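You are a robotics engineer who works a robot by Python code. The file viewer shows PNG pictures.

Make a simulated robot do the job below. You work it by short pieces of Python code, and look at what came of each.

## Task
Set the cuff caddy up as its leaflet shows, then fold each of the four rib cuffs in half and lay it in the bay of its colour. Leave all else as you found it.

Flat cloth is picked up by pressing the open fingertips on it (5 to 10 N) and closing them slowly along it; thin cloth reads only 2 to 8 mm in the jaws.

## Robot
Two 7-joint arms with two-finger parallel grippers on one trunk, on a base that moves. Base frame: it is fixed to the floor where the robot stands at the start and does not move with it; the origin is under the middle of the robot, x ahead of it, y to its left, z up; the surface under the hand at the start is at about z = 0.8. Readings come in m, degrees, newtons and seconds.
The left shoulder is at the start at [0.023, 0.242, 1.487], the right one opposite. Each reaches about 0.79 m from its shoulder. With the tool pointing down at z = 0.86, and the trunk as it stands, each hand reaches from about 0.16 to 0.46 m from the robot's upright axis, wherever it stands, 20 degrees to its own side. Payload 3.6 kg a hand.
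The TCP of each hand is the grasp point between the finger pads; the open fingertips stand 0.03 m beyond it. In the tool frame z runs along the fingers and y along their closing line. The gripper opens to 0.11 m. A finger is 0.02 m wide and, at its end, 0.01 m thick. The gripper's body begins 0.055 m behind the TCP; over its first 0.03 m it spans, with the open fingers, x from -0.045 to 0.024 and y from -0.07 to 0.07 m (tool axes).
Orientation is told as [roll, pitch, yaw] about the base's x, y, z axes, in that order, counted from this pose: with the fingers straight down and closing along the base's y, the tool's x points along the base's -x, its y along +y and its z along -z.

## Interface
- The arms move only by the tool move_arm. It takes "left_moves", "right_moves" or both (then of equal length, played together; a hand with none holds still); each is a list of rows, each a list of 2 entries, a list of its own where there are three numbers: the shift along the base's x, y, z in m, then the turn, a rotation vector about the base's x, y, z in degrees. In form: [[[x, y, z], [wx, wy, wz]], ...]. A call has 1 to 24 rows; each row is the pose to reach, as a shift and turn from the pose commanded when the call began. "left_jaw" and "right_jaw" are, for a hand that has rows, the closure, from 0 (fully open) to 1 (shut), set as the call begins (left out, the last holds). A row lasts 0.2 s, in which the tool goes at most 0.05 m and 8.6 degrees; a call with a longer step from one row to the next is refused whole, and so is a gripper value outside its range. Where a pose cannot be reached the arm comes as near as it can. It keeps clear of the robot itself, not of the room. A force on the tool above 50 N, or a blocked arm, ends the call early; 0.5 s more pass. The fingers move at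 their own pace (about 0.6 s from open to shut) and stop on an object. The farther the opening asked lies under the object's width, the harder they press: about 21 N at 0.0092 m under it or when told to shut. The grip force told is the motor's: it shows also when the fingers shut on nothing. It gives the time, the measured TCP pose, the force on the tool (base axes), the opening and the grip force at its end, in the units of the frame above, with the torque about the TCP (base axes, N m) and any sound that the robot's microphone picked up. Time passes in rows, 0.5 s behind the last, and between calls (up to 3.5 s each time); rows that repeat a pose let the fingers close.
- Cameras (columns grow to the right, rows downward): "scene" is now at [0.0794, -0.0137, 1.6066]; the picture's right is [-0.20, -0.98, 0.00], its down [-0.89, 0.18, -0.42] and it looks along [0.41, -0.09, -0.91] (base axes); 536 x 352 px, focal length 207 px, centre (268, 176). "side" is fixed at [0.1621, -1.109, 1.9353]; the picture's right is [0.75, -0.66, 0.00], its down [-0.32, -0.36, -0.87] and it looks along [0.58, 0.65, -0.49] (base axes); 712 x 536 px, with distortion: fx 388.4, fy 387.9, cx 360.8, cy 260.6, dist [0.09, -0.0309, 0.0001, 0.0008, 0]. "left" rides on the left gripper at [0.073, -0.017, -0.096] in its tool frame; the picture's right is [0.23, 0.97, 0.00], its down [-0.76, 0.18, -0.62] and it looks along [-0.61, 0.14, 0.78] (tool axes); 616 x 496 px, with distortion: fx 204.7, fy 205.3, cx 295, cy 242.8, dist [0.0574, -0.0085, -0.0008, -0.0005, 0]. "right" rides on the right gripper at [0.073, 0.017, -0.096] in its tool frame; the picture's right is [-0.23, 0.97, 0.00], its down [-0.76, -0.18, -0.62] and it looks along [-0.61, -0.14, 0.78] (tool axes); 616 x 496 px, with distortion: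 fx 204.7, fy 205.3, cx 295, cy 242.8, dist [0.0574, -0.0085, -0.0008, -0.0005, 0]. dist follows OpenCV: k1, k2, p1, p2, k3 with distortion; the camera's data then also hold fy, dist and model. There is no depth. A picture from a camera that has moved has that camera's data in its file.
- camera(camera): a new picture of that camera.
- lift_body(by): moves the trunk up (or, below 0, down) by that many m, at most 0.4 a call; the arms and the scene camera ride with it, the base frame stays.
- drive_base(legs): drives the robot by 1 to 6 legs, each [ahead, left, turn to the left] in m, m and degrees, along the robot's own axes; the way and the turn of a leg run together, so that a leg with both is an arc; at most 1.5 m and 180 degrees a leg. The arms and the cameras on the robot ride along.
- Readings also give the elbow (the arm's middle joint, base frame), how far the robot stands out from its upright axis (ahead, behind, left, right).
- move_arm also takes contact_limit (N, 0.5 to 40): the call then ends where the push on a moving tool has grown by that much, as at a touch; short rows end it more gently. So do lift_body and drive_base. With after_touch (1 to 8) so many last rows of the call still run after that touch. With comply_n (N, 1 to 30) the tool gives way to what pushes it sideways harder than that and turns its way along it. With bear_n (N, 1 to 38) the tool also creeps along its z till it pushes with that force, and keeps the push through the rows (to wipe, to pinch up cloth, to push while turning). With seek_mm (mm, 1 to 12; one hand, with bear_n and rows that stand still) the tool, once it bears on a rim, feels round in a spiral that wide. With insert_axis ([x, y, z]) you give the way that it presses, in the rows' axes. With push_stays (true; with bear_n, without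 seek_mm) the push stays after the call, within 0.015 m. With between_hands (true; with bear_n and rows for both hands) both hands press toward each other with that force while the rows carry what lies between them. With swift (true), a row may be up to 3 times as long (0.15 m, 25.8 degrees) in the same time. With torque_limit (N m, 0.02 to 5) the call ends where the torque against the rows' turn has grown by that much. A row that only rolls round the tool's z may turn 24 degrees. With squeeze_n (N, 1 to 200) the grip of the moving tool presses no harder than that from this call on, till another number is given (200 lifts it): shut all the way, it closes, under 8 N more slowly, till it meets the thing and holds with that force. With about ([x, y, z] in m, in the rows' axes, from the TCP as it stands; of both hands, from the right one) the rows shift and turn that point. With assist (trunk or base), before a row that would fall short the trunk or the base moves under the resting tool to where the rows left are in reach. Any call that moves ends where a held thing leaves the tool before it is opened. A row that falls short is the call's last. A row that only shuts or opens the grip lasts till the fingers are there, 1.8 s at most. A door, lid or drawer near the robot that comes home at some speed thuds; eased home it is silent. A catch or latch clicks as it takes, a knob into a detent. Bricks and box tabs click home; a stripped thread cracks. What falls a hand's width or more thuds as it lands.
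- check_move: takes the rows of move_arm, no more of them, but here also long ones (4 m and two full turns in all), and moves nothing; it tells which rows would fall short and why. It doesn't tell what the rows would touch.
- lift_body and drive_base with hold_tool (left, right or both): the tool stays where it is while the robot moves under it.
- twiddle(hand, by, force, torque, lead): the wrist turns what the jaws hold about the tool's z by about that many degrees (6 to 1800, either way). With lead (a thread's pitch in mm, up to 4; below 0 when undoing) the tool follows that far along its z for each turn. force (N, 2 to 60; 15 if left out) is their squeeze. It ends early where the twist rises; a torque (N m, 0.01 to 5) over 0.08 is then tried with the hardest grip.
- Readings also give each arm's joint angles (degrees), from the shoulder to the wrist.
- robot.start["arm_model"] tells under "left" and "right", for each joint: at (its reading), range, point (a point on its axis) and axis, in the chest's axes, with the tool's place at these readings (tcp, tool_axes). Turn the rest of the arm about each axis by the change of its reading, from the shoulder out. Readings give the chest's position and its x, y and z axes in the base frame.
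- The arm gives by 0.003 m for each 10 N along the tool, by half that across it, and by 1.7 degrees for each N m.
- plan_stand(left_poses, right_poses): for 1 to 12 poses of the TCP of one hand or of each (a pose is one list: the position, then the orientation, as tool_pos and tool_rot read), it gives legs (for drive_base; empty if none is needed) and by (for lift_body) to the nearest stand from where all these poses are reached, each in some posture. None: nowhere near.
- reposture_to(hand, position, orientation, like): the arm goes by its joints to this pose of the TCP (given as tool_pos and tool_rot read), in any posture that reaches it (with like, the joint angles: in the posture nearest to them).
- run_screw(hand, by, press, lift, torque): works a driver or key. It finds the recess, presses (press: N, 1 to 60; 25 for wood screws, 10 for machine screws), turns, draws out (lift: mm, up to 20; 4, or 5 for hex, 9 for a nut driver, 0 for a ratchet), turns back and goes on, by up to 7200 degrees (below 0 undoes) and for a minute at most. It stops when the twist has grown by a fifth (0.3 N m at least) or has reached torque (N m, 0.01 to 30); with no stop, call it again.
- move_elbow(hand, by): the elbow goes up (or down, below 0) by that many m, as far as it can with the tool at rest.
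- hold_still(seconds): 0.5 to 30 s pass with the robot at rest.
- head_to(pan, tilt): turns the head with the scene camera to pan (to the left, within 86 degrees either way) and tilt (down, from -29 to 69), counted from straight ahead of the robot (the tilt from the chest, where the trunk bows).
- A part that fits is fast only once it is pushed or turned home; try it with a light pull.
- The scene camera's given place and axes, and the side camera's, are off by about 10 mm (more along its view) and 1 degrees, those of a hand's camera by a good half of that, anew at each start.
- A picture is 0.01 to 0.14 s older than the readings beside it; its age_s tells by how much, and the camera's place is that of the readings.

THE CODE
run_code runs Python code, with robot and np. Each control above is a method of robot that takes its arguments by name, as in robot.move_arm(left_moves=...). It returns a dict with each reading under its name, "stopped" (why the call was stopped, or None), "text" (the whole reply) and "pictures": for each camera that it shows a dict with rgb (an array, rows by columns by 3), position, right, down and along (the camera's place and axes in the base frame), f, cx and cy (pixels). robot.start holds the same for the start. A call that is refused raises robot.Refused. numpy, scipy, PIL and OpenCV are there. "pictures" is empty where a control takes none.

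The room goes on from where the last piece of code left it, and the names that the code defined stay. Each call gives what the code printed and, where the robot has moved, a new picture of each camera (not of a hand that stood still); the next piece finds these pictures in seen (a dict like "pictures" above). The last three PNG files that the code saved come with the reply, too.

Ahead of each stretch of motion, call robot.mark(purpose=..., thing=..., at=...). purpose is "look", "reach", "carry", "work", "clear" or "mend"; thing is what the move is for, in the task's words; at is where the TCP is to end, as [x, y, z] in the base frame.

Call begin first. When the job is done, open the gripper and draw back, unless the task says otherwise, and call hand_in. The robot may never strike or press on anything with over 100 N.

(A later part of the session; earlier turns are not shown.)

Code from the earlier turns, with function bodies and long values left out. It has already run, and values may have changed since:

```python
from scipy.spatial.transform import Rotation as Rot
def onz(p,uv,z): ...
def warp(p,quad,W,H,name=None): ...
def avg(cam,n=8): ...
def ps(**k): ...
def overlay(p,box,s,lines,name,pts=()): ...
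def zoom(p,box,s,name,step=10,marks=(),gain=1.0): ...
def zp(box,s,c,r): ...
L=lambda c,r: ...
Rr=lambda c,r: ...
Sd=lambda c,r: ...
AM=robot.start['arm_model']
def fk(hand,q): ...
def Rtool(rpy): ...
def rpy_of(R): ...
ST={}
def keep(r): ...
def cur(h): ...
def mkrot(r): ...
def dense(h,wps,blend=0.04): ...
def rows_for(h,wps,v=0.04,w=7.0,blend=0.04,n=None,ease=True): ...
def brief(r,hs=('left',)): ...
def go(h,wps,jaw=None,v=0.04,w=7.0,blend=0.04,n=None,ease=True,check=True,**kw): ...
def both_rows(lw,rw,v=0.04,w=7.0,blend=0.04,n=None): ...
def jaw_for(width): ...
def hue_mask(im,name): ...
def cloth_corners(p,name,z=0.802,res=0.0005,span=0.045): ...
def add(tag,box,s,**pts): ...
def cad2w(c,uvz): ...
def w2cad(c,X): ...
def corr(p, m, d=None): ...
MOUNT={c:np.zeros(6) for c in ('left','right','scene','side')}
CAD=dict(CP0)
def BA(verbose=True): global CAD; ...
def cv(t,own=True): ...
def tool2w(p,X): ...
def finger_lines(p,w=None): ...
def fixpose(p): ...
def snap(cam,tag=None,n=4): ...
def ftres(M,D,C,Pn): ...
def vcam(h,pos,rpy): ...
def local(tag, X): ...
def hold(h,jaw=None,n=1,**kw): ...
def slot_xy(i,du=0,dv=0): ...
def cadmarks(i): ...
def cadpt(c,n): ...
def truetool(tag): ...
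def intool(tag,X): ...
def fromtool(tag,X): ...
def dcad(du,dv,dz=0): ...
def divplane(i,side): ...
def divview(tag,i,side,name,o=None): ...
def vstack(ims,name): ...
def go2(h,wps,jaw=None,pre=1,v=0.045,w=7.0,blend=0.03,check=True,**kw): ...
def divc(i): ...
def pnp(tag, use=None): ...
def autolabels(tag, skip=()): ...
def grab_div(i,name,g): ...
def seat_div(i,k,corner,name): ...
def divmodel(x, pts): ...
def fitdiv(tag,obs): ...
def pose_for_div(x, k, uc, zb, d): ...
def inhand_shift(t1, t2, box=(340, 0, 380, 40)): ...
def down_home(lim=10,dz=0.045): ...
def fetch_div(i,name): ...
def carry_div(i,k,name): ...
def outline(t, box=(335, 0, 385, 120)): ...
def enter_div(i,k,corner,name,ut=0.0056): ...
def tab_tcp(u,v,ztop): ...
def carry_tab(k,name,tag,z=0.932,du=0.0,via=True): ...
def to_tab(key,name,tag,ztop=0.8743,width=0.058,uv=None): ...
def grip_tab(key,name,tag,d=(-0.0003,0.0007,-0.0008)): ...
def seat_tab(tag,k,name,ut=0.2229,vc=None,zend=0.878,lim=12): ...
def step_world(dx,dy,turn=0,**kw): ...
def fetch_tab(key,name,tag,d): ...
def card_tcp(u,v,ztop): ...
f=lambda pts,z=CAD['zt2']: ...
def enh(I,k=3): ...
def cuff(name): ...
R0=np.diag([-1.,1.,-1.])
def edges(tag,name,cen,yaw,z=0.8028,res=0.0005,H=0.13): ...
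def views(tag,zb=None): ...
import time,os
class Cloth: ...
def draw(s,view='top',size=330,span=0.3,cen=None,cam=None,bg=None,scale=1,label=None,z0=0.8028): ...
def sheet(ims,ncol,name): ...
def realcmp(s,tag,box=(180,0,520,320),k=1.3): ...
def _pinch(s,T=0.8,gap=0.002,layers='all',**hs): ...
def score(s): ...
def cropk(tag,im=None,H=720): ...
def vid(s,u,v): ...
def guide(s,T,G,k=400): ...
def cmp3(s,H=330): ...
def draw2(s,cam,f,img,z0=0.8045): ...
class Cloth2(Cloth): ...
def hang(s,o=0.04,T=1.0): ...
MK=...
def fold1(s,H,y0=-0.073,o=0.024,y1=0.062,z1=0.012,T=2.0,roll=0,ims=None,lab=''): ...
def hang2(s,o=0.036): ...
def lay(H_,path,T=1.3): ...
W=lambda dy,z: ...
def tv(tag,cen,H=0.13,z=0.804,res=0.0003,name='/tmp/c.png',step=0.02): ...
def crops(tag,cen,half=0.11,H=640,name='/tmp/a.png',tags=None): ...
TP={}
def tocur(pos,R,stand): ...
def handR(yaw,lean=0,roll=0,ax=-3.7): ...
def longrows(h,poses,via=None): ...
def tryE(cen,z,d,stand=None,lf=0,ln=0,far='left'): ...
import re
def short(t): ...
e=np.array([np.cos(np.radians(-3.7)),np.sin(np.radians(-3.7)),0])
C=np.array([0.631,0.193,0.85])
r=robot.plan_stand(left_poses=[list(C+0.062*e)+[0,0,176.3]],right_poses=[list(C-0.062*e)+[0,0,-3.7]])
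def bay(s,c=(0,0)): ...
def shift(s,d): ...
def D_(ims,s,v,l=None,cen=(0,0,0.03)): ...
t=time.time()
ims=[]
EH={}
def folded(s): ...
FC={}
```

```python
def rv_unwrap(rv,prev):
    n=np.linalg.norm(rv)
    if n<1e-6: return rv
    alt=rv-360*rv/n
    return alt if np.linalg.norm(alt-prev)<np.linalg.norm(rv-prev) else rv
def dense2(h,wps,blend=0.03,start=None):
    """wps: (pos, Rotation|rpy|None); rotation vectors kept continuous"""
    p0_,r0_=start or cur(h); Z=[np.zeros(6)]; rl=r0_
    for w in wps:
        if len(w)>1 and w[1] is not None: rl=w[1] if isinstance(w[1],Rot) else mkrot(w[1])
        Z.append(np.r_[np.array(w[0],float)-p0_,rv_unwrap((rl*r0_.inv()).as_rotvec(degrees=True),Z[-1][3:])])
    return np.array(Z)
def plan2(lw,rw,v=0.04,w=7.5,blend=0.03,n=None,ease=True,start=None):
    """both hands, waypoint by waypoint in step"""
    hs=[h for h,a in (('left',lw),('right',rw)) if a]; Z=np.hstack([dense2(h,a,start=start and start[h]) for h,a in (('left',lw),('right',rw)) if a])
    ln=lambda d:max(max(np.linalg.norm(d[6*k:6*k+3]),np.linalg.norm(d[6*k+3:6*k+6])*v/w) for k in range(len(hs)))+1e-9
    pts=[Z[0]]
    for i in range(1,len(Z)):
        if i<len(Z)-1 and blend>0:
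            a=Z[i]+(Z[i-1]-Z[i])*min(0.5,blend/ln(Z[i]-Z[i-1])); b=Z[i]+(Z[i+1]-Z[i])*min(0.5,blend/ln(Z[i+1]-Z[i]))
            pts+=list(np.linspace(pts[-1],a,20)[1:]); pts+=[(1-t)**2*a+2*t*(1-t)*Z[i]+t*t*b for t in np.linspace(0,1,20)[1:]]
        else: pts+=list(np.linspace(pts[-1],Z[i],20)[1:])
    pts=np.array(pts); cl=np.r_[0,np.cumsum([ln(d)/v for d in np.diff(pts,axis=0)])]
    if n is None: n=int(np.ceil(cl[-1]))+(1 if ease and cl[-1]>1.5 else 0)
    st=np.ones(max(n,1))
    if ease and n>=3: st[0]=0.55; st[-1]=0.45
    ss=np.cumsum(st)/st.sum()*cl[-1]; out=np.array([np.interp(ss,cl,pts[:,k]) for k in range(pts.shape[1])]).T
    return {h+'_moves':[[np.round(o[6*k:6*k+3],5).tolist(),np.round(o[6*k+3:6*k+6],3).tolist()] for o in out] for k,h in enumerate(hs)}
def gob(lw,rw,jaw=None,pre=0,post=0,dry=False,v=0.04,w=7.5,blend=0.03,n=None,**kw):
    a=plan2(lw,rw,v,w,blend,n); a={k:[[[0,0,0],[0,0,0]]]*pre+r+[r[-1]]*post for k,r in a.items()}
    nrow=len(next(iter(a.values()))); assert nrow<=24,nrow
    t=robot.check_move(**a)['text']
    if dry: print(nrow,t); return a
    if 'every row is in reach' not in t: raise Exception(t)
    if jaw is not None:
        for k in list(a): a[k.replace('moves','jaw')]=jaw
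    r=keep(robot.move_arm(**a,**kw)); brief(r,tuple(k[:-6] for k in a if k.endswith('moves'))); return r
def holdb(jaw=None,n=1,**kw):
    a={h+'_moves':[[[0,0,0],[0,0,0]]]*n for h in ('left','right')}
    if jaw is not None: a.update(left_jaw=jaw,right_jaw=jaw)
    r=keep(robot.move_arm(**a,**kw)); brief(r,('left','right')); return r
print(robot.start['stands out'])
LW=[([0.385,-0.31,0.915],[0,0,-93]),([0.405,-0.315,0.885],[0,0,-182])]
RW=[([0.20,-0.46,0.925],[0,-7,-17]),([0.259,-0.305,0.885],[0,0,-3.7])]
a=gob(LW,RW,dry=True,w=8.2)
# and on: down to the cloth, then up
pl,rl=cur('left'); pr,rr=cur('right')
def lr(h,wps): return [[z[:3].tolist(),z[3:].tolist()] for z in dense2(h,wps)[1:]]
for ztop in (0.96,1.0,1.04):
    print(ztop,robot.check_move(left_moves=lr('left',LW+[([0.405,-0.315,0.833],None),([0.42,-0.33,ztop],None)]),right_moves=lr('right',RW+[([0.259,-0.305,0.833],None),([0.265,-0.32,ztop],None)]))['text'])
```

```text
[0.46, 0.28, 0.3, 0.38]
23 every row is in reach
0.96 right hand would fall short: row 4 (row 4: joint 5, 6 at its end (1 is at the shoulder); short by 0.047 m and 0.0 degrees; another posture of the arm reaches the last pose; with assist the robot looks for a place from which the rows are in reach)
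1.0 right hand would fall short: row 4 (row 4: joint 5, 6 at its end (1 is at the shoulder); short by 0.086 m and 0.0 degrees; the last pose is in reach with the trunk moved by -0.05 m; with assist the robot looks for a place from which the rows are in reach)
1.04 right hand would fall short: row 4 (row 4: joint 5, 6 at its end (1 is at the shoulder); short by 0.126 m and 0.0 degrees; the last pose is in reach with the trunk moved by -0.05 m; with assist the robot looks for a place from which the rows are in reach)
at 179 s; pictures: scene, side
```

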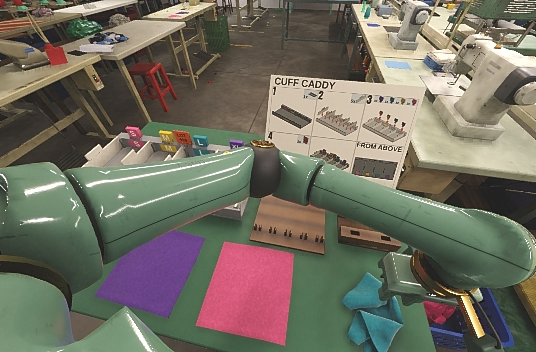

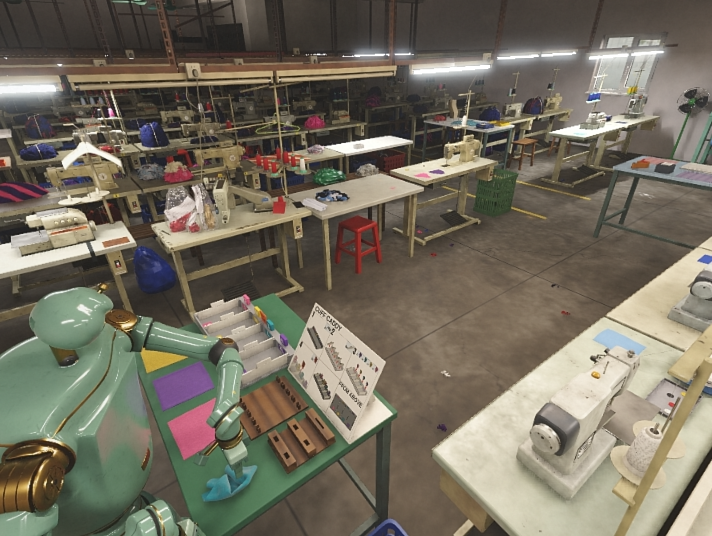

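```python
def unit(a): a=np.array(a,float); return a/np.linalg.norm(a)
def rotm(a,t):
    K=np.array([[0,-a[2],a[1]],[a[2],0,-a[0]],[-a[1],a[0],0]]); return np.eye(3)+np.sin(t)*K+(1-np.cos(t))*K@K
def cr(a,b): return np.array([a[1]*b[2]-a[2]*b[1],a[2]*b[0]-a[0]*b[2],a[0]*b[1]-a[1]*b[0]])
def pk1(w,p,q):
    p=p-w*(w@p); q=q-w*(w@q); return np.arctan2(w@cr(p,q),p@q)
def dec3(R,a1,a2,a3):
    q=R@a3; c12=a1@a2; al=(c12*(a2@a3)-a1@q)/(c12**2-1); be=(c12*(a1@q)-a2@a3)/(c12**2-1); n=cr(a1,a2)
    g=(1-al*al-be*be-2*al*be*c12)/(n@n)
    if g<0: return []
    out=[]
    for s_ in (1,-1):
        z=al*a1+be*a2+s_*np.sqrt(g)*n; t2=pk1(a2,a3,z); t1=pk1(a1,z,q); M=(rotm(a1,t1)@rotm(a2,t2)).T@R
        out.append(np.array([t1,t2,pk1(a3,a2,M@a2)]))
    return out
ARM={}
for h in ('left','right'):
    m=AM[h]; A_=np.array([unit(a) for a in m['axis']]); P_=np.array(m['point']); S_=P_[1]; Wc=P_[5]; Rt=Rot.from_matrix(np.array(m['tool_axes']).T).as_matrix()
    q4=np.linspace(2,144,143); w4=np.array([P_[3]+rotm(A_[3],np.radians(q-m['at'][3]))@(Wc-P_[3])-S_ for q in q4])
    ARM[h]=dict(A=A_,P=P_,S=S_,W=Wc,Rt=Rt,wt=Rt.T@(Wc-np.array(m['tcp'])),q4=q4,d4=np.linalg.norm(w4,axis=1),at=np.array(m['at']),rg=np.array(m['range']))
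    print(h,ARM[h]['wt'].round(4),ARM[h]['d4'].min(),ARM[h]['d4'].max(),np.degrees(np.arccos([A_[4]@A_[5],A_[5]@A_[6]])))
def chest(stand,bow=8.4,z=1.189,fw=0.045):
    Q=Rot.from_euler('z',stand[2],degrees=True); return np.array([stand[0],stand[1],z])+Q.apply([fw,0,0]),(Q*Rot.from_euler('y',bow,degrees=True)).as_matrix()
def ikall(h,pos,Rw,ch,phis=np.arange(-180,180,5)):
    a=ARM[h]; C,Rc=ch; Rt=Rc.T@Rw.as_matrix()@R0; w=Rc.T@(np.array(pos)-C)+Rt@a['wt']-a['S']; d=np.linalg.norm(w); k=int(np.argmax(a['d4']))
    if d>a['d4'][k] or d<a['d4'][-1]: return d,[]
    q4=np.interp(-d,-a['d4'][k:],a['q4'][k:]); R4=rotm(a['A'][3],np.radians(q4-a['at'][3])); w0=a['P'][3]+R4@(a['W']-a['P'][3])-a['S']; e0=a['P'][3]-a['S']
    fr=lambda u,e:(lambda x,y:np.c_[x,y,cr(x,y)])(unit(u),unit(e-unit(u)*(unit(u)@e)))
    F0=fr(w0,e0); F1=fr(w,np.array([0,0,-1.])); out=[]; sg=1 if h=='left' else -1
    for ph in phis:
        Rs=rotm(unit(w),sg*np.radians(ph))@F1@F0.T
        for s3 in dec3(Rs,*a['A'][:3]):
            qs=(np.degrees(s3)+a['at'][:3]+180)%360-180
            if (qs<a['rg'][:3,0]).any() or (qs>a['rg'][:3,1]).any(): continue
            for b,w3 in enumerate(dec3((Rs@R4).T@Rt@a['Rt'].T,*a['A'][4:])):
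                q=np.r_[qs,q4,(np.degrees(w3)+a['at'][4:]+180)%360-180]; mg=np.minimum(q-a['rg'][:,0],a['rg'][:,1]-q).min()
                if mg>0: out.append((ph,int(np.sign(q[5])),q,mg,C+Rc@(a['S']+Rs@e0)))
    return d,out
def fam(h,pos,Rw,ch):
    d,o=ikall(h,pos,Rw,ch); s='d=%.3f '%d
    for b in (-1,1):
        ph=[x[0] for x in o if x[1]==b]
        if ph:
            seg=np.split(ph,np.nonzero(np.diff(ph)>5)[0]+1); s+=' q6%s:'%('+' if b>0 else '-')+','.join('%d..%d'%(g[0],g[-1]) for g in seg)
    return s
ch=chest(ST['robot x, y, heading'])
for h in ('left','right'):
    P,Rw=cur(h); d,o=ikall(h,P,Rw,ch,np.arange(-180,180,1)); b=min(o,key=lambda x:np.abs(x[2]-ST[h+'_joint angles']).sum()); print(h,'now swivel',b[0],b[2].round(1),b[4].round(3),fam(h,P,Rw,ch))
for z in (0.833,0.9,0.97,1.04):
    print(z,'R',fam('right',[0.27,-0.31,z],handR(-3.7),ch),'| L',fam('left',[0.40,-0.315,z],handR(-183.7),ch))
chb=chest([0.07,0.28,-16])
for x,z,le in ((0.45,0.98,8),(0.631,0.98,15),(0.631,0.86,15)):
    print(x,z,'R',fam('right',[x-0.065,0.195,z],handR(-3.7,le),chb),'| L',fam('left',[x+0.049,0.19,z],handR(-183.7,le),chb))
```

```text
left [ 0.   -0.   -0.19] 0.24190188438873345 0.6028724051632405 [59.9874 59.9879]
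right [ 0.    0.   -0.19] 0.24195236484430882 0.6029607330462362 [59.9877 59.9914]
left now swivel 74 [  74.8    0.9  -82.1   91.3  107.3 -119.8  155.2] [ 0.459 -0.067  1.065] d=0.461  q6-:40..160 q6+:40..45,70..160
right now swivel 37 [  7.4  38.6   7.4 141.2 151.9 163.1 135. ] [-0.098 -0.503  0.944] d=0.255  q6-:-145..-140,40..150 q6+:-145..-140,40..40,70..150
0.833 R d=0.333  q6-:40..145 q6+:40..45,75..145 | L d=0.479  q6-:-5..155 q6+:-5..40,70..155
0.9 R d=0.306  q6-:55..155 q6+:75..155 | L d=0.460  q6-:40..160 q6+:40..45,70..160
0.97 R d=0.292  q6-:65..170 q6+:70..170 | L d=0.451  q6-:55..165 q6+:70..170
1.04 R d=0.294  q6-:70..170 q6+:70..175 | L d=0.452  q6-:65..160 q6+:70..175
0.45 0.98 R d=0.338  q6-:-180..-180,65..175 q6+:-180..-180,75..175 | L d=0.409  q6-:60..165 q6+:75..165
0.631 0.98 R d=0.482  q6-:10..170 q6+:10..40,75..170 | L d=0.528  q6-:-10..150 q6+:-10..40,70..150
0.631 0.86 R d=0.503  q6-:5..155 q6+:5..20,75..155 | L d=0.546  q6-:-15..145 q6+:-15..30,70..145
at 179 s; pictures: none, as the robot has not moved
```

```python
def qat(h,pos,Rw,ch,ph,b):
    d,o=ikall(h,pos,Rw,ch,[ph]); o=[x for x in o if x[1]==b]
    return ('d%.2f '%d)+(str(o[0][2].round().astype(int).tolist())+' e'+str(o[0][4].round(2).tolist()) if o else 'none')
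def seqprint(far,cu,sp,ba,sb,dd=0.057,phs=(75,95)):
    for h in ('left','right'):
        sg=1 if h==far else -1; yaw=-3.7 if sg<0 else 176.3
        for nm,c_,z,le,st in (('pick',cu,0.833,0,sp),('lift',cu+np.array([0.02,0]),0.97,4,sp),('mid',np.array([0.5,ba[1]]),0.975,10,sb),('bay up',ba+[0,0.04],0.95,15,sb),('bay dn',ba+[0,-0.025],0.86,15,sb)):
            P=np.r_[c_+sg*dd*np.array([0.998,-0.065])-[0.03*np.sin(np.radians(le)),0],z]
            print(h[0],nm.ljust(6),*[qat(h,P,handR(yaw,le),chest(st),ph,-1) for ph in phs],sep=' | ')
BAY=[cad2w(CAD,[0.11,(k+0.5)*0.1269,0])[:2] if np.ndim(cad2w(CAD,[0.11,0,0]))==1 else cad2w(CAD,[0.11,(k+0.5)*0.1269,0])[0][:2] for k in range(4)]; print(BAY)
print('teal'); seqprint('left',np.array([0.335,-0.30]),ST['robot x, y, heading'],BAY[1],[0.07,0.28,-16])
print('yellow, right far'); seqprint('right',np.array([0.38,0.41]),[0.07,0.2,16],BAY[2],[0.07,0.2,16])
for ph in (80,100): print('q6+',qat('right',[0.27,-0.31,0.9],handR(-3.7),ch,ph,1))
```

```text
[array([0.6227, 0.0665]), array([0.631 , 0.1932]), array([0.6393, 0.3198]), array([0.6475, 0.4464])]
teal
l | pick   | d0.47 [70, 8, -86, 90, 97, -109, -38] e[0.47, -0.02, 1.04] | d0.47 [83, 8, -102, 90, 102, -91, -41] e[0.49, -0.04, 1.1]
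l | lift   | d0.44 [81, 9, -76, 98, 119, -132, -21] e[0.49, -0.04, 1.1] | d0.44 [96, 10, -92, 98, 119, -109, -31] e[0.51, -0.03, 1.17]
l | mid    | d0.44 [82, 17, -74, 97, 111, -128, -48] e[0.5, 0.48, 1.11] | d0.44 [97, 19, -93, 97, 112, -106, -55] e[0.51, 0.48, 1.18]
l | bay up | d0.51 [82, 20, -74, 76, 94, -109, -80] e[0.5, 0.49, 1.11] | d0.51 [95, 21, -95, 76, 102, -93, -82] e[0.51, 0.49, 1.17]
l | bay dn | d0.56 [77, 5, -78, 54, 82, -93, -90] e[0.48, 0.41, 1.08] | d0.56 [86, 5, -97, 54, 94, -82, -90] e[0.49, 0.41, 1.12]
r | pick   | d0.34 [63, 28, -88, 122, 94, -115, 105] e[0.12, -0.54, 1.02] | d0.34 [82, 25, -107, 122, 92, -94, 104] e[0.17, -0.55, 1.09]
r | lift   | d0.31 [77, 25, -75, 130, 123, -133, 123] e[0.17, -0.55, 1.08] | d0.31 [96, 26, -93, 130, 115, -105, 111] e[0.18, -0.56, 1.17]
r | mid    | d0.38 [79, 10, -77, 113, 114, -133, 133] e[0.34, -0.08, 1.09] | d0.38 [96, 11, -92, 113, 111, -108, 124] e[0.36, -0.09, 1.17]
r | bay up | d0.50 [81, -4, -78, 79, 94, -113, 103] e[0.36, -0.0, 1.1] | d0.50 [93, -3, -94, 79, 101, -97, 101] e[0.37, -0.01, 1.16]
r | bay dn | d0.50 [73, 6, -83, 81, 82, -100, 92] e[0.34, -0.05, 1.06] | d0.50 [85, 6, -100, 81, 89, -85, 93] e[0.36, -0.06, 1.11]
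yellow, right far
l | pick   | d0.31 [58, 40, -83, 130, 92, -115, 105] e[0.2, 0.68, 1.02] | d0.31 [80, 39, -108, 130, 88, -93, 105] e[0.25, 0.68, 1.1]
l | lift   | d0.27 [74, 39, -71, 139, 124, -133, 123] e[0.25, 0.68, 1.09] | d0.27 [97, 41, -95, 139, 114, -104, 111] e[0.26, 0.7, 1.18]
l | mid    | d0.36 [79, 18, -76, 117, 113, -129, 120] e[0.33, 0.6, 1.09] | d0.36 [96, 19, -92, 117, 110, -104, 112] e[0.34, 0.61, 1.17]
l | bay up | d0.47 [80, 15, -76, 88, 95, -108, 84] e[0.34, 0.58, 1.1] | d0.47 [94, 16, -94, 88, 101, -90, 82] e[0.34, 0.59, 1.16]
l | bay dn | d0.50 [73, 4, -82, 78, 82, -97, 82] e[0.34, 0.52, 1.06] | d0.50 [85, 4, -99, 78, 90, -82, 83] e[0.36, 0.53, 1.11]
r | pick   | d0.51 [71, -6, -87, 75, 96, -107, -45] e[0.45, 0.12, 1.05] | d0.51 [83, -7, -102, 75, 104, -91, -48] e[0.46, 0.13, 1.1]
r | lift   | d0.49 [83, -5, -77, 83, 115, -129, -30] e[0.47, 0.12, 1.11] | d0.49 [95, -4, -92, 83, 118, -109, -38] e[0.48, 0.12, 1.17]
r | mid    | d0.46 [83, 12, -75, 91, 111, -129, -41] e[0.5, 0.03, 1.11] | d0.46 [97, 13, -92, 91, 113, -108, -48] e[0.51, 0.03, 1.18]
r | bay up | d0.58 [87, -4, -75, 43, 90, -103, -82] e[0.48, 0.12, 1.13] | d0.58 [94, -4, -94, 43, 104, -94, -83] e[0.48, 0.12, 1.16]
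r | bay dn | d0.56 [77, 8, -78, 56, 82, -95, -83] e[0.48, 0.05, 1.08] | d0.56 [86, 8, -97, 56, 94, -84, -82] e[0.5, 0.05, 1.12]
q6+ d0.31 [74, 31, -87, 130, -153, 119, -149] e[0.13, -0.57, 1.07]
q6+ d0.31 [94, 29, -106, 130, -134, 94, -131] e[0.16, -0.57, 1.15]
at 179 s; pictures: none, as the robot has not moved
```

```python
print('neighbour table corner',onz(cv('t7d',False),np.array([432,450.]),0.78),onz(cv('t7d',False),np.array([505,535.]),0.78),onz(cv('t7d',False),np.array([605,317.]),0.78))
HP=np.array([[x,y,z] for x,y,z in [(0,0.065,0.03),(0,-0.065,0.03),(0.024,0.07,-0.055),(-0.045,0.07,-0.055),(0.024,-0.07,-0.055),(-0.045,-0.07,-0.055),(0.095,0,-0.09)]])
def jpath(h,q0,q1,ch,n=11):
    for u in np.linspace(0,1,n):
        q=np.array(q0)+u*(np.array(q1)-np.array(q0)); p,Rt,pts=fk(h,q); P=ch[0]+ch[1]@p; Rt=ch[1]@Rt; B=P+HP@Rt.T
        print('%.1f'%u,'tcp',P.round(3),'z',Rt[:,2].round(2),'low %.3f'%B[:,2].min(),'wrist',(ch[0]+ch[1]@pts[5]).round(2),'elb',(ch[0]+ch[1]@pts[3]).round(2))
for tgt in ([0.259,-0.305,0.90],[0.22,-0.45,0.94]):
    d,o=ikall('right',tgt,handR(-3.7),ch,[80]); q1=[x for x in o if x[1]==-1][0][2]; print(tgt,q1.round())
    jpath('right',ST['right_joint angles'],q1,ch)
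```

```text
neighbour table corner [[ 0.8702 -0.6316  0.78  ]] [[ 0.8249 -0.9132  0.78  ]] [[ 2.0426 -0.7129  0.78  ]]
[0.259, -0.305, 0.9] [  73.   31.  -87.  132.  108. -119.  114.]
0.0 tcp [ 0.176 -0.535  0.935] z [ 0.22 -0.13 -0.97] low 0.906 wrist [ 0.13 -0.51  1.12] elb [-0.1  -0.5   0.94]
0.1 tcp [ 0.235 -0.589  0.973] z [ 0.39 -0.51 -0.77] low 0.923 wrist [ 0.16 -0.49  1.12] elb [-0.07 -0.51  0.94]
0.2 tcp [ 0.301 -0.603  1.048] z [ 0.61 -0.69 -0.38] low 0.985 wrist [ 0.18 -0.47  1.12] elb [-0.04 -0.52  0.95]
0.3 tcp [ 0.356 -0.562  1.138] z [ 0.79 -0.6   0.08] low 1.060 wrist [ 0.21 -0.45  1.12] elb [-0.01 -0.53  0.95]
0.4 tcp [ 0.385 -0.471  1.211] z [ 0.85 -0.25  0.46] low 1.116 wrist [ 0.22 -0.42  1.12] elb [ 0.01 -0.53  0.96]
0.5 tcp [ 0.38  -0.351  1.241] z [0.75 0.25 0.61] low 1.145 wrist [ 0.24 -0.4   1.13] elb [ 0.04 -0.54  0.97]
0.6 tcp [ 0.344 -0.237  1.214] z [0.51 0.71 0.48] low 1.148 wrist [ 0.25 -0.37  1.12] elb [ 0.06 -0.55  0.99]
0.7 tcp [ 0.296 -0.165  1.136] z [0.22 0.97 0.09] low 1.060 wrist [ 0.25 -0.35  1.12] elb [ 0.08 -0.55  1.  ]
0.8 tcp [ 0.255 -0.158  1.033] z [-0.01  0.91 -0.42] low 0.980 wrist [ 0.26 -0.33  1.11] elb [ 0.1  -0.56  1.02]
0.9 tcp [ 0.241 -0.213  0.943] z [-0.1   0.54 -0.84] low 0.889 wrist [ 0.26 -0.31  1.1 ] elb [ 0.12 -0.56  1.04]
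1.0 tcp [ 0.259 -0.305  0.9  ] z [ 0.  0. -1.] low 0.870 wrist [ 0.26 -0.31  1.09] elb [ 0.13 -0.57  1.07]
[0.22, -0.45, 0.94] [  69.   60.  -70.  136.  116. -118.   86.]
0.0 tcp [ 0.176 -0.535  0.935] z [ 0.22 -0.13 -0.97] low 0.906 wrist [ 0.13 -0.51  1.12] elb [-0.1  -0.5   0.94]
0.1 tcp [ 0.225 -0.602  0.983] z [ 0.37 -0.54 -0.75] low 0.929 wrist [ 0.15 -0.5   1.13] elb [-0.08 -0.52  0.95]
0.2 tcp [ 0.279 -0.628  1.066] z [ 0.57 -0.74 -0.34] low 0.999 wrist [ 0.17 -0.49  1.13] elb [-0.06 -0.54  0.97]
0.3 tcp [ 0.327 -0.6    1.158] z [ 0.75 -0.65  0.11] low 1.081 wrist [ 0.18 -0.48  1.14] elb [-0.05 -0.55  0.98]
0.4 tcp [ 0.355 -0.523  1.225] z [ 0.84 -0.3   0.45] low 1.126 wrist [ 0.2  -0.47  1.14] elb [-0.03 -0.57  1.  ]
0.5 tcp [ 0.359 -0.422  1.246] z [0.82 0.18 0.55] low 1.162 wrist [ 0.2  -0.46  1.14] elb [-0.02 -0.58  1.01]
0.6 tcp [ 0.342 -0.331  1.211] z [0.69 0.63 0.37] low 1.129 wrist [ 0.21 -0.45  1.14] elb [-0.02 -0.59  1.03]
0.7 tcp [ 0.31  -0.281  1.135] z [ 0.49  0.87 -0.03] low 1.054 wrist [ 0.22 -0.45  1.14] elb [-0.01 -0.6   1.05]
0.8 tcp [ 0.273 -0.288  1.043] z [ 0.28  0.82 -0.49] low 0.978 wrist [ 0.22 -0.44  1.14] elb [-0.01 -0.61  1.07]
0.9 tcp [ 0.241 -0.351  0.97 ] z [ 0.11  0.5  -0.86] low 0.912 wrist [ 0.22 -0.45  1.13] elb [-0.01 -0.62  1.09]
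1.0 tcp [ 0.22 -0.45  0.94] z [ 0.  0. -1.] low 0.910 wrist [ 0.22 -0.45  1.13] elb [-0.01 -0.62  1.11]
at 179 s; pictures: none, as the robot has not moved
```

```python
def segd(P,a,b):
    a,b=np.array(a),np.array(b); t=np.clip(((P-a)@(b-a))/((b-a)@(b-a)+1e-12),0,1); return np.linalg.norm(P-(a+t[...,None]*(b-a)),axis=-1)
q0=np.array(ST['right_joint angles']); P0=np.array(ST['right_tool_pos']); res=[]
Lw=np.array([0.405,-0.315,1.075]); Le=np.array([0.49,-0.03,1.07]); Lt=np.array([0.405,-0.315,0.885])
for x in (0.12,0.2,0.28):
  for y in (-0.45,-0.52,-0.6):
    for z in (0.93,1.0,1.1):
      for le,ro in ((0,0),(25,0),(20,25),(50,20)):
        d,o=ikall('right',[x,y,z],handR(-3.7,le,ro),ch,[60,80,100,120])
        for e_ in o:
            if e_[1]!=-1 or e_[3]<8: continue
            dev=0; cl=9; lo=9
            for u in np.linspace(0,1,11):
                p,Rt,pts=fk('right',q0+u*(e_[2]-q0)); P=ch[0]+ch[1]@p; B=P+HP@(ch[1]@Rt).T
                dev=max(dev,segd(P,P0,[x,y,z])); cl=min(cl,segd(B,Lw,Le).min(),segd(B,Lw,Lt).min()); lo=min(lo,B[:,2].min())
            res.append((round(float(dev),3),round(cl,3),round(lo,3),(x,y,z,le,ro,e_[0]),e_[2].round()))
res.sort(key=lambda r:r[0])
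for r_ in [r_ for r_ in res if r_[1]>0.12][:14]: print(r_)
print()
for r_ in [r_ for r_ in res if r_[1]>0.12 and r_[3][3]==0][:6]: print(r_)
```

```text
(0.14, np.float64(0.242), np.float64(0.906), (0.28, -0.6, 1.1, 50, 20, 100), array([ 11., 105.,  -7., 121., 133., -34.,   4.]))
(0.163, np.float64(0.243), np.float64(0.906), (0.2, -0.6, 1.1, 50, 20, 100), array([ 52., 113., -50., 127., 148., -38., -13.]))
(0.17, np.float64(0.219), np.float64(0.906), (0.28, -0.6, 1.1, 25, 0, 120), array([ -8., 127.,  12., 117., 130., -51.,  20.]))
(0.171, np.float64(0.242), np.float64(0.906), (0.28, -0.6, 1.1, 50, 20, 80), array([ -4.,  88.,  19., 121., 120., -53.,  22.]))
(0.174, np.float64(0.243), np.float64(0.904), (0.12, -0.6, 1.1, 50, 20, 60), array([-49.,  58.,  78., 128., 139., -81.,  14.]))
(0.175, np.float64(0.227), np.float64(0.906), (0.2, -0.6, 1.1, 25, 0, 120), array([ 16., 128., -14., 127., 135., -48.,   8.]))
(0.176, np.float64(0.219), np.float64(0.906), (0.2, -0.6, 1.1, 0, 0, 120), array([ -6., 128.,  12., 115., 146., -84.,  27.]))
(0.176, np.float64(0.243), np.float64(0.906), (0.2, -0.6, 1.1, 20, 25, 80), array([-10.,  93.,  30., 111., 151., -96.,  30.]))
(0.176, np.float64(0.243), np.float64(0.906), (0.2, -0.6, 1.1, 50, 20, 60), array([-26.,  68.,  54., 127., 126., -76.,  24.]))
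(0.177, np.float64(0.242), np.float64(0.906), (0.28, -0.6, 1.1, 50, 20, 60), array([ 18.,  72.,   8., 121., 115., -74.,  33.]))
(0.181, np.float64(0.218), np.float64(0.906), (0.2, -0.6, 1.1, 0, 0, 100), array([ -19.,  113.,   35.,  115.,  144., -105.,   43.]))
(0.19, np.float64(0.24), np.float64(0.896), (0.28, -0.6, 1.0, 50, 20, 100), array([-14.,  96.,   5., 119., 118., -25.,   1.]))
(0.191, np.float64(0.214), np.float64(0.906), (0.28, -0.6, 1.1, 25, 0, 100), array([-22., 112.,  36., 117., 122., -71.,  33.]))
(0.192, np.float64(0.243), np.float64(0.877), (0.2, -0.6, 0.93, 20, 25, 120), array([-24., 110.,  -0., 110., 149., -47., -15.]))

(0.176, np.float64(0.219), np.float64(0.906), (0.2, -0.6, 1.1, 0, 0, 120), array([ -6., 128.,  12., 115., 146., -84.,  27.]))
(0.181, np.float64(0.218), np.float64(0.906), (0.2, -0.6, 1.1, 0, 0, 100), array([ -19.,  113.,   35.,  115.,  144., -105.,   43.]))
(0.194, np.float64(0.216), np.float64(0.906), (0.28, -0.6, 1.1, 0, 0, 120), array([-27., 132.,  33., 102., 147., -89.,  32.]))
(0.216, np.float64(0.212), np.float64(0.906), (0.28, -0.6, 1.1, 0, 0, 100), array([ -45.,  122.,   61.,  102.,  143., -108.,   47.]))
(0.217, np.float64(0.161), np.float64(0.906), (0.2, -0.52, 1.1, 0, 0, 120), array([ -6., 128.,  21., 128., 145., -83.,  42.]))
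(0.218, np.float64(0.211), np.float64(0.906), (0.2, -0.6, 1.0, 0, 0, 120), array([-21., 122.,  14., 119., 127., -72.,  30.]))
at 179 s; pictures: none, as the robot has not moved
```

```python
robot.mark(purpose='mend',thing='teal rib cuff (reach for the far end of its bottom edge)',at=[0.405,-0.315,0.885])
r=gob([([0.385,-0.315,0.905],[0,0,-93]),([0.405,-0.315,0.885],[0,0,-182])],None,jaw=jaw_for(0.055),w=16,swift=True)
robot.mark(purpose='mend',thing='teal rib cuff (reach for the near end of its bottom edge)',at=[0.259,-0.305,0.885])
done=False
for tgt,le,ro,ph in (([0.22,-0.47,0.96],0,0,90),([0.2,-0.56,1.02],0,0,105),([0.2,-0.6,1.1],0,0,105),([0.28,-0.6,1.1],50,20,90)):
    Rw=handR(-3.7,le,ro); d,o=ikall('right',tgt,Rw,ch,[ph]); q1=[x for x in o if x[1]==-1][0][2]
    try:
        r=keep(robot.reposture_to(hand='right',position=tgt,orientation=Rw.as_euler('xyz',degrees=True).tolist(),like=q1.round(1).tolist())); brief(r,('right',)); done=True; break
    except robot.Refused as e: print(tgt,q1.round(),e)
views('t8'); tv('t8',[0.345,-0.31])
```

```text
left pos [0.4055, -0.3152, 0.8847] rot [0.0, -0.3, 177.9] F [0.2, -0.5, 0.2] T [0.07, 0.04, 0.0] w 0.0549 gf 0.1 q [59.2, 3.1, -62.8, 90.1, 102.4, -139.9, -27.8] elb [0.4341, -0.0371, 1.0003]
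t 181.9 stopped None chest [0.0835, -0.1015, 1.1895] ["left joints allow a turn about the tool's z of: [150.0, -210.0]"]
right pos [0.2203, -0.4705, 0.9597] rot [-0.1, 0.1, -3.6] F [0.3, 0.1, 0.2] T [-0.01, 0.05, -0.01] w 0.11 gf 0.0 q [91.9, 64.3, -91.3, 134.4, 116.3, -105.4, 77.0] elb [-0.0179, -0.6321, 1.169]
t 187.4 stopped None chest [0.0836, -0.1013, 1.1903] []
at 187 s; pictures: scene, right, left, side, a.png, b.png, c.png
```

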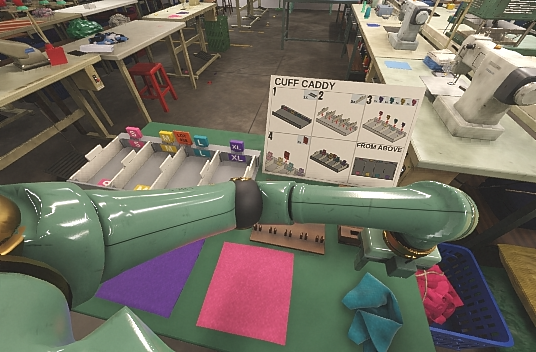

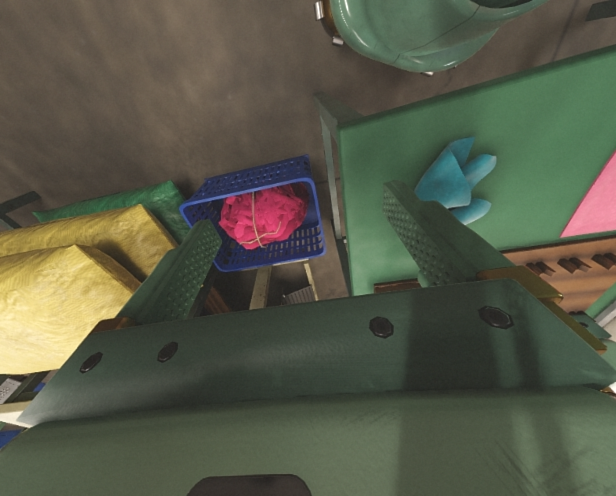

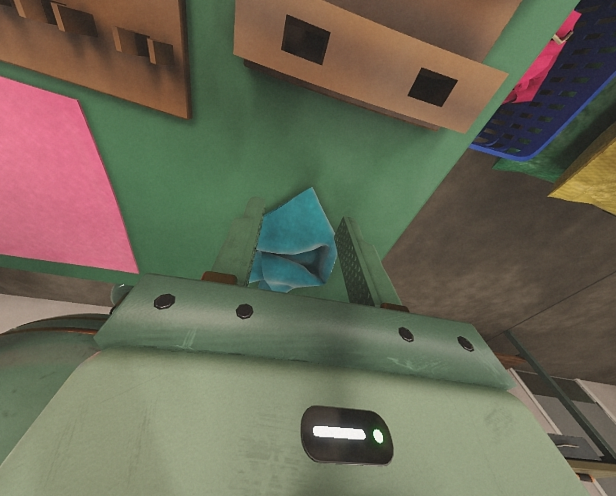

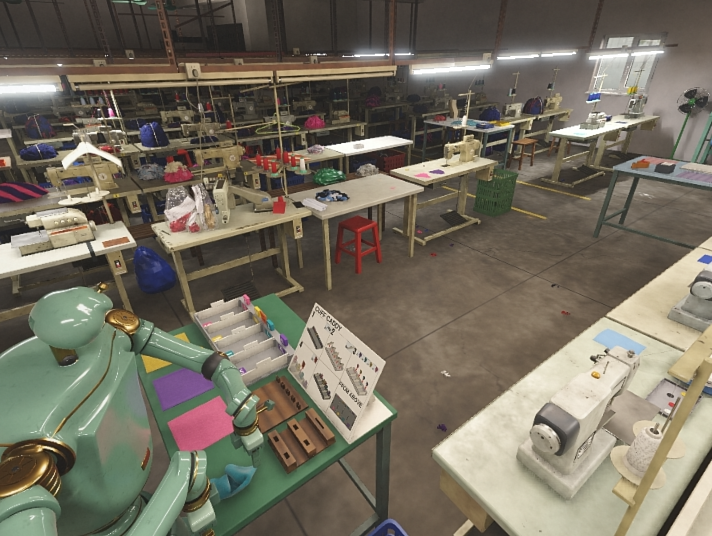

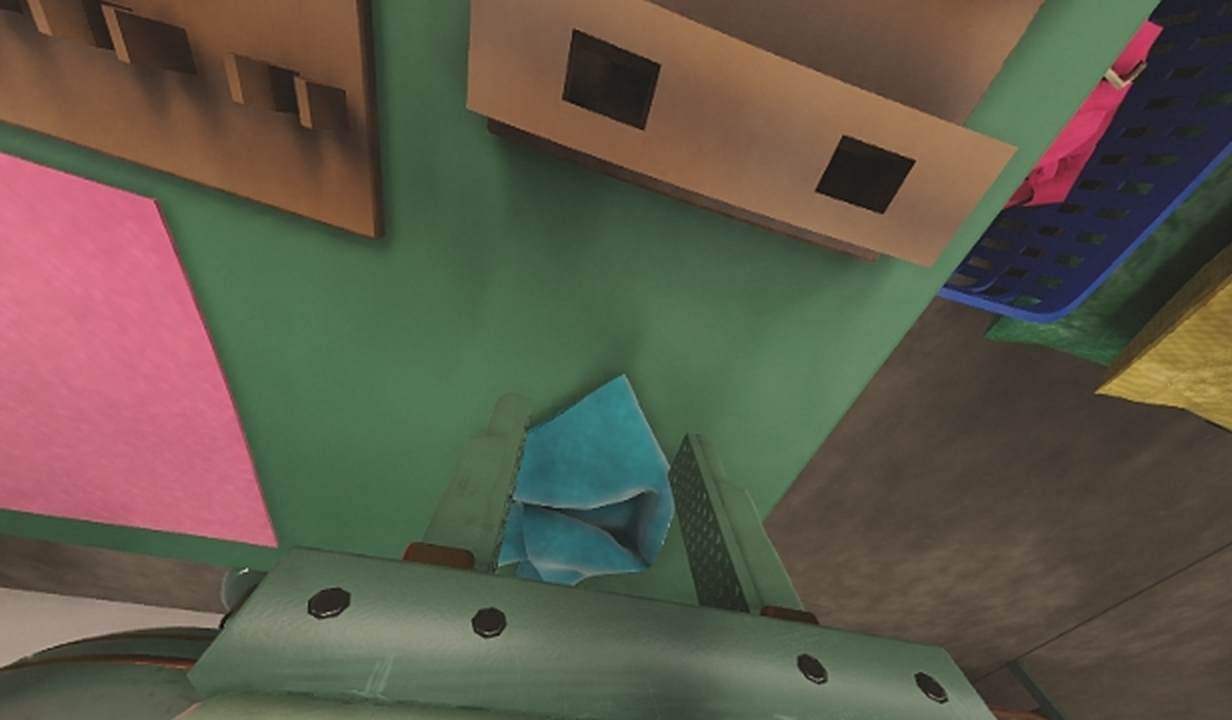

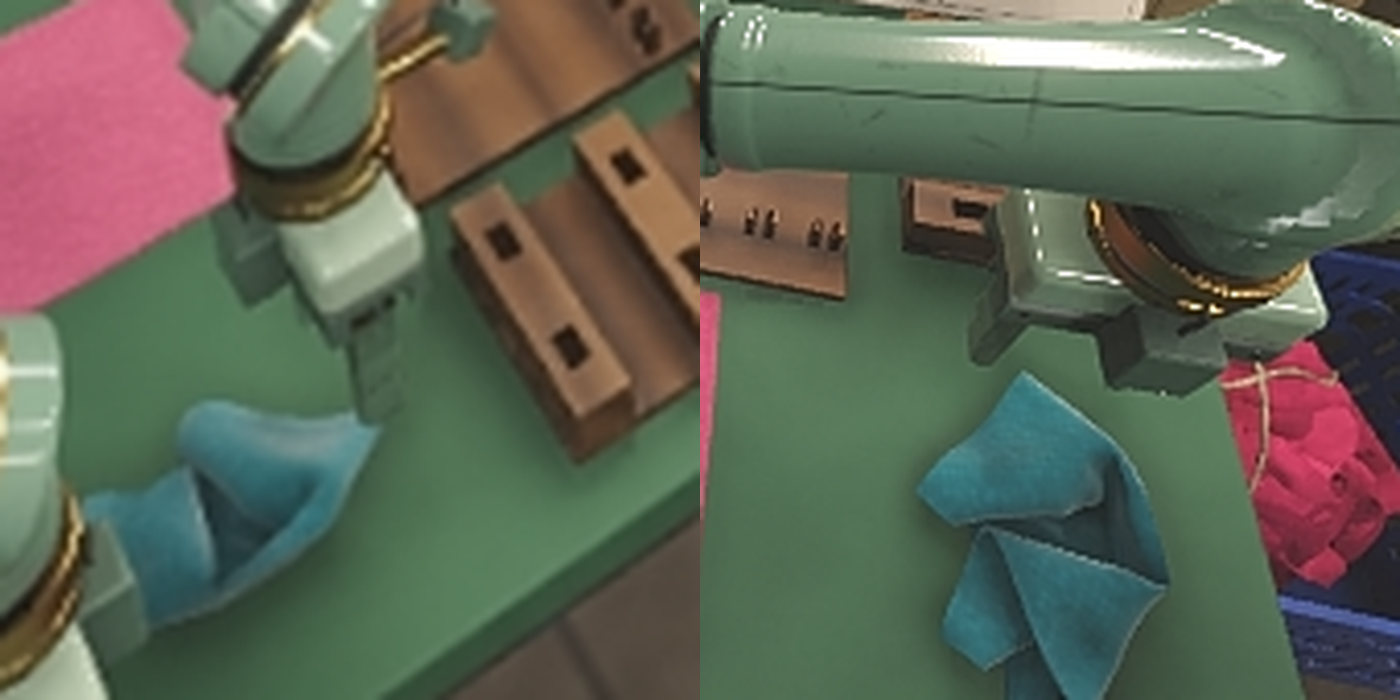

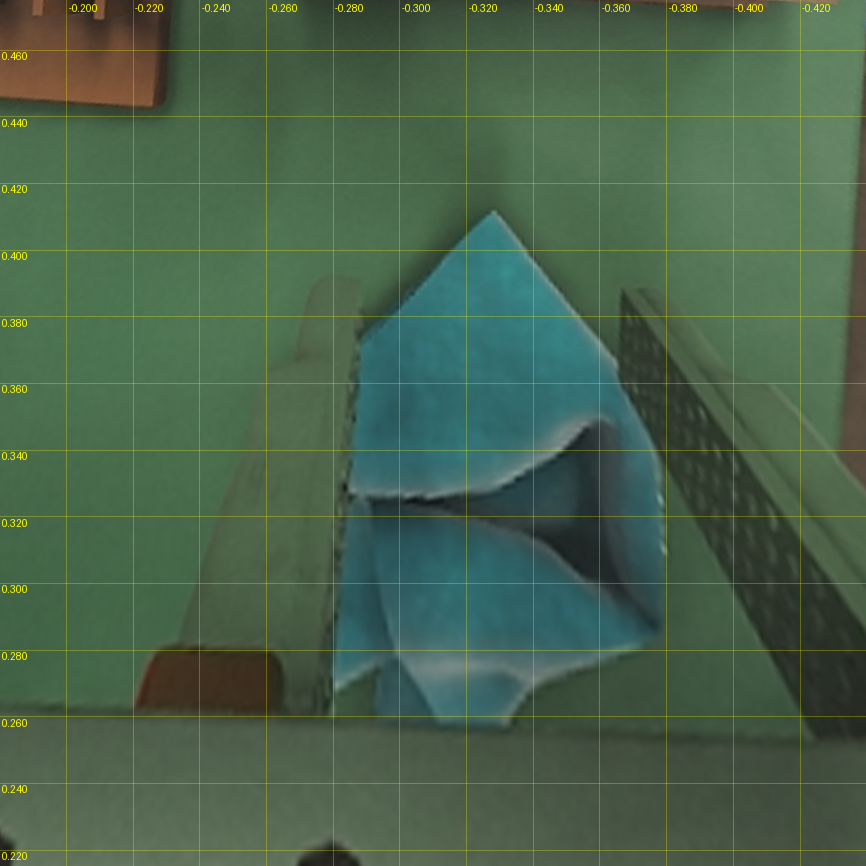

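```python
snap('left','t8',n=10); snap('right','t8r',n=10); snap('side','t8d',n=12); snap('scene','t8s',n=12)
crops('t8',[0.375,-0.31,0.81],half=0.06,tags=('t8','t8s','t8d'))
crops('t8',[0.335,-0.31,0.81],half=0.095,tags=('t8r',),name='/tmp/b.png',H=900)
print(MOUNT)
```

```text
t8 (232, 145, 355, 269) 5.181
t8s (335, 258, 402, 325) 9.539
t8d (217, 446, 269, 498) 12.497
t8r (378, 99, 548, 270) 5.273
{'left': array([-0.0037, -0.0043, -0.0027, -0.0018, -0.005 ,  0.002 ]), 'right': array([ 0.0002, -0.0021,  0.0087,  0.003 ,  0.0004,  0.0027]), 'scene': array([ 0.0181, -0.0036,  0.0361,  0.0046,  0.0023, -0.0011]), 'side': array([-0.0058,  0.0021, -0.0131, -0.0095,  0.0058, -0.0054])}
at 187 s; pictures: a.png, b.png
```

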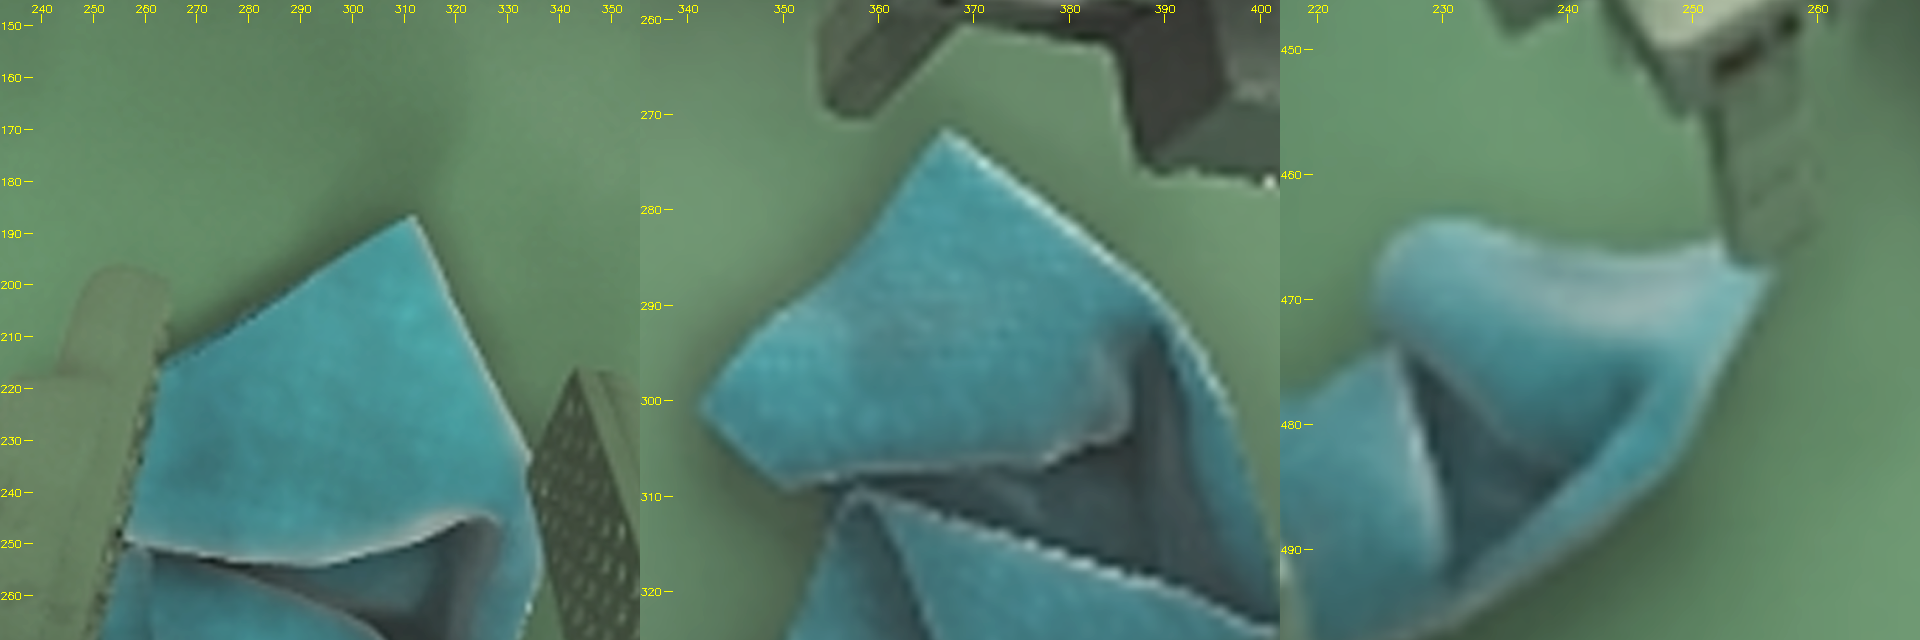

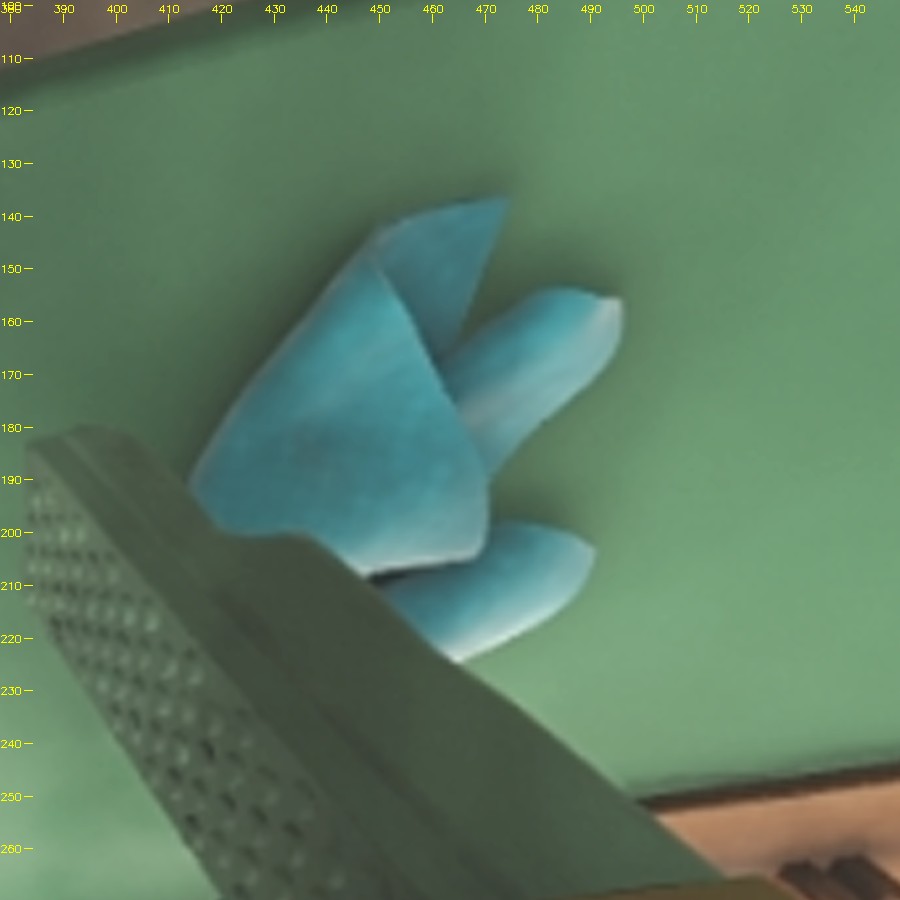

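```python
def state_now(mk):
    s=hang2(mk()); P=s.hands['L'][0].copy()
    s.move(1.3,L=[(np.r_[P[:2]+p[:2],p[2]],) for p in np.array([(0,0,0.085),(0,-0.07,0.04),(0,-0.14,0.03),(0,-0.15,0.009)])])
    shift(s,np.r_[np.array([0.3368,-0.3525])-s.hands['L'][0][:2],0]); Z=np.array([0,0,0.8013])
    G={(-0.09,0.015):TP['near crease end']-Z,(-0.09,-0.063):TP['near tip']-Z,(-0.09,-0.09):TP['NR']-Z+[0,0,0.001],(0.09,0):TP['far fold tip']-Z,(0.09,0.09):TP['far lobe tip']-Z,(0.09,-0.09):np.array([0.36,-0.262,0.001]),(-0.085,0.09):TP['NL lobe2']-Z}
    s.drag=12; guide(s,1.0,G,k=900); s.drag=1.5; s.release('L'); s.away('L',T=0.3); s.run(0.3); return s
t=time.time(); SN={k:state_now(MK[k]) for k in 'DAB'}
ims=[np.array(tv('t7',[0.335,-0.31],H=0.125,res=0.25/440,name=None,step=0))[:440,:440]]+[draw(s,'top',cen=[0.335,-0.31,0],span=0.25,size=440) for s in SN.values()]
sheet(ims,4,'/tmp/a.png'); print(time.time()-t)
```

```text
21.706981658935547
at 187 s; pictures: a.png
```

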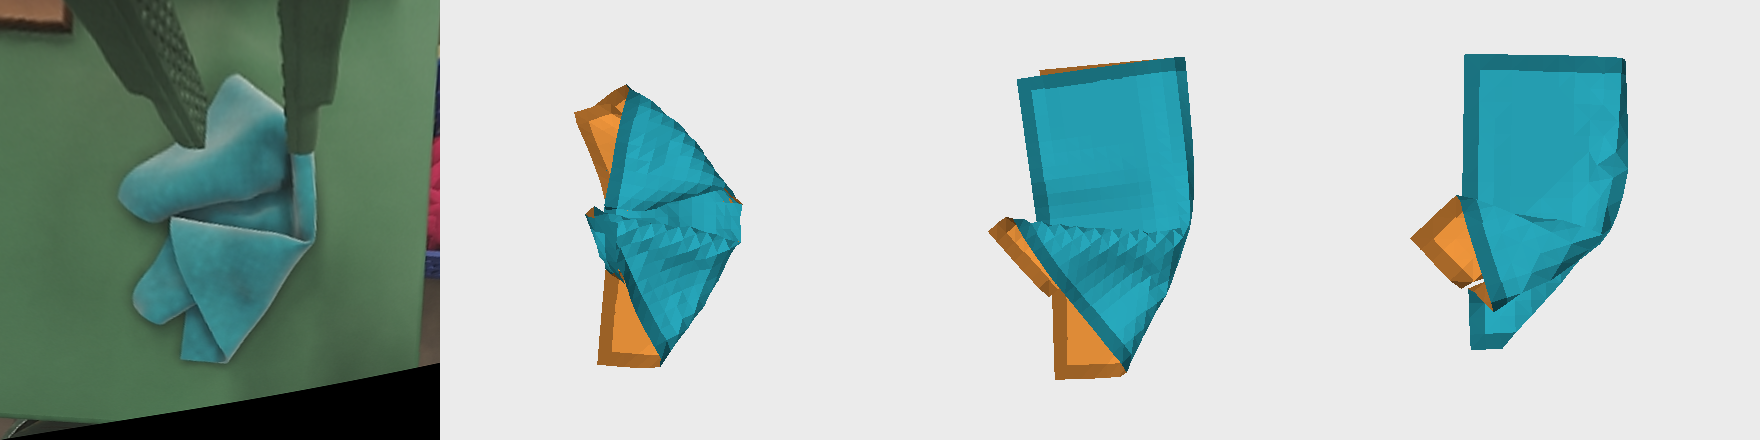

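```python
def grabuv(s,name,uv,ru=0.0101,rv=0.012,yaw=0):
    ix=np.nonzero((np.abs(s.uv[:,0]-uv[0])<ru)&(np.abs(s.uv[:,1]-uv[1])<rv))[0]; c_=s.X[ix].mean(0); R=Rot.from_euler('z',yaw,degrees=True).as_matrix(); P=np.r_[c_[:2],0.002]
    tg=np.c_[(s.uv[ix,0]-uv[0]),np.sign(s.uv[ix,1]-uv[1])*0.0012,0.014-np.abs(s.uv[ix,1]-uv[1])]; q=(s.X[ix]-P)@R
    for b in range(60):
        u=(b+1)/60; s.hands[name]=(P+[0,0,0.03*(u<1)],R,0.03); s.pins[name]=(ix,q+(tg-q)*u-[0,0,0.03*(u<1)],np.zeros(len(ix))); s.run(0.004)
    s.move(0.1,**{name:[(P,None,0.005)]}); return s
def soften(s,lb):
    n=Cloth(lb=lb,th=0.002,mu=1.0,mus=0.8,shear=0.5); n.X=s.X.copy(); return n
t=time.time(); ims=[]; cen=(0.335,-0.31,0.0)
base=[SN['A'],soften(SN['A'],0.0085),SN['B']]
for s0 in base:
    s1=grabuv(s0.copy(),'L',(0.078,0),yaw=0)
    for path in ([(0.37,-0.34,0.09),(0.31,-0.34,0.19),(0.27,-0.34,0.2),(0.26,-0.34,0.17),(0.34,-0.34,0.07),(0.42,-0.34,0.01)],[(0.39,-0.34,0.07),(0.35,-0.34,0.13),(0.39,-0.34,0.07),(0.42,-0.34,0.01)]):
        s=s1.copy(); k=len(path)//2; s.move(1.3,L=[(p,) for p in path[:k]]); s.run(0.3); D_(ims,s,'y',cen=(0.33,-0.33,0.1)); s.move(1.4,L=[(p,) for p in path[k:]]); D_(ims,s,'top',cen=cen); D_(ims,s,'iso',cen=cen)
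sheet(ims,6,'/tmp/a.png'); print(time.time()-t)
```

```text
29.20081114768982
at 187 s; pictures: a.png
```

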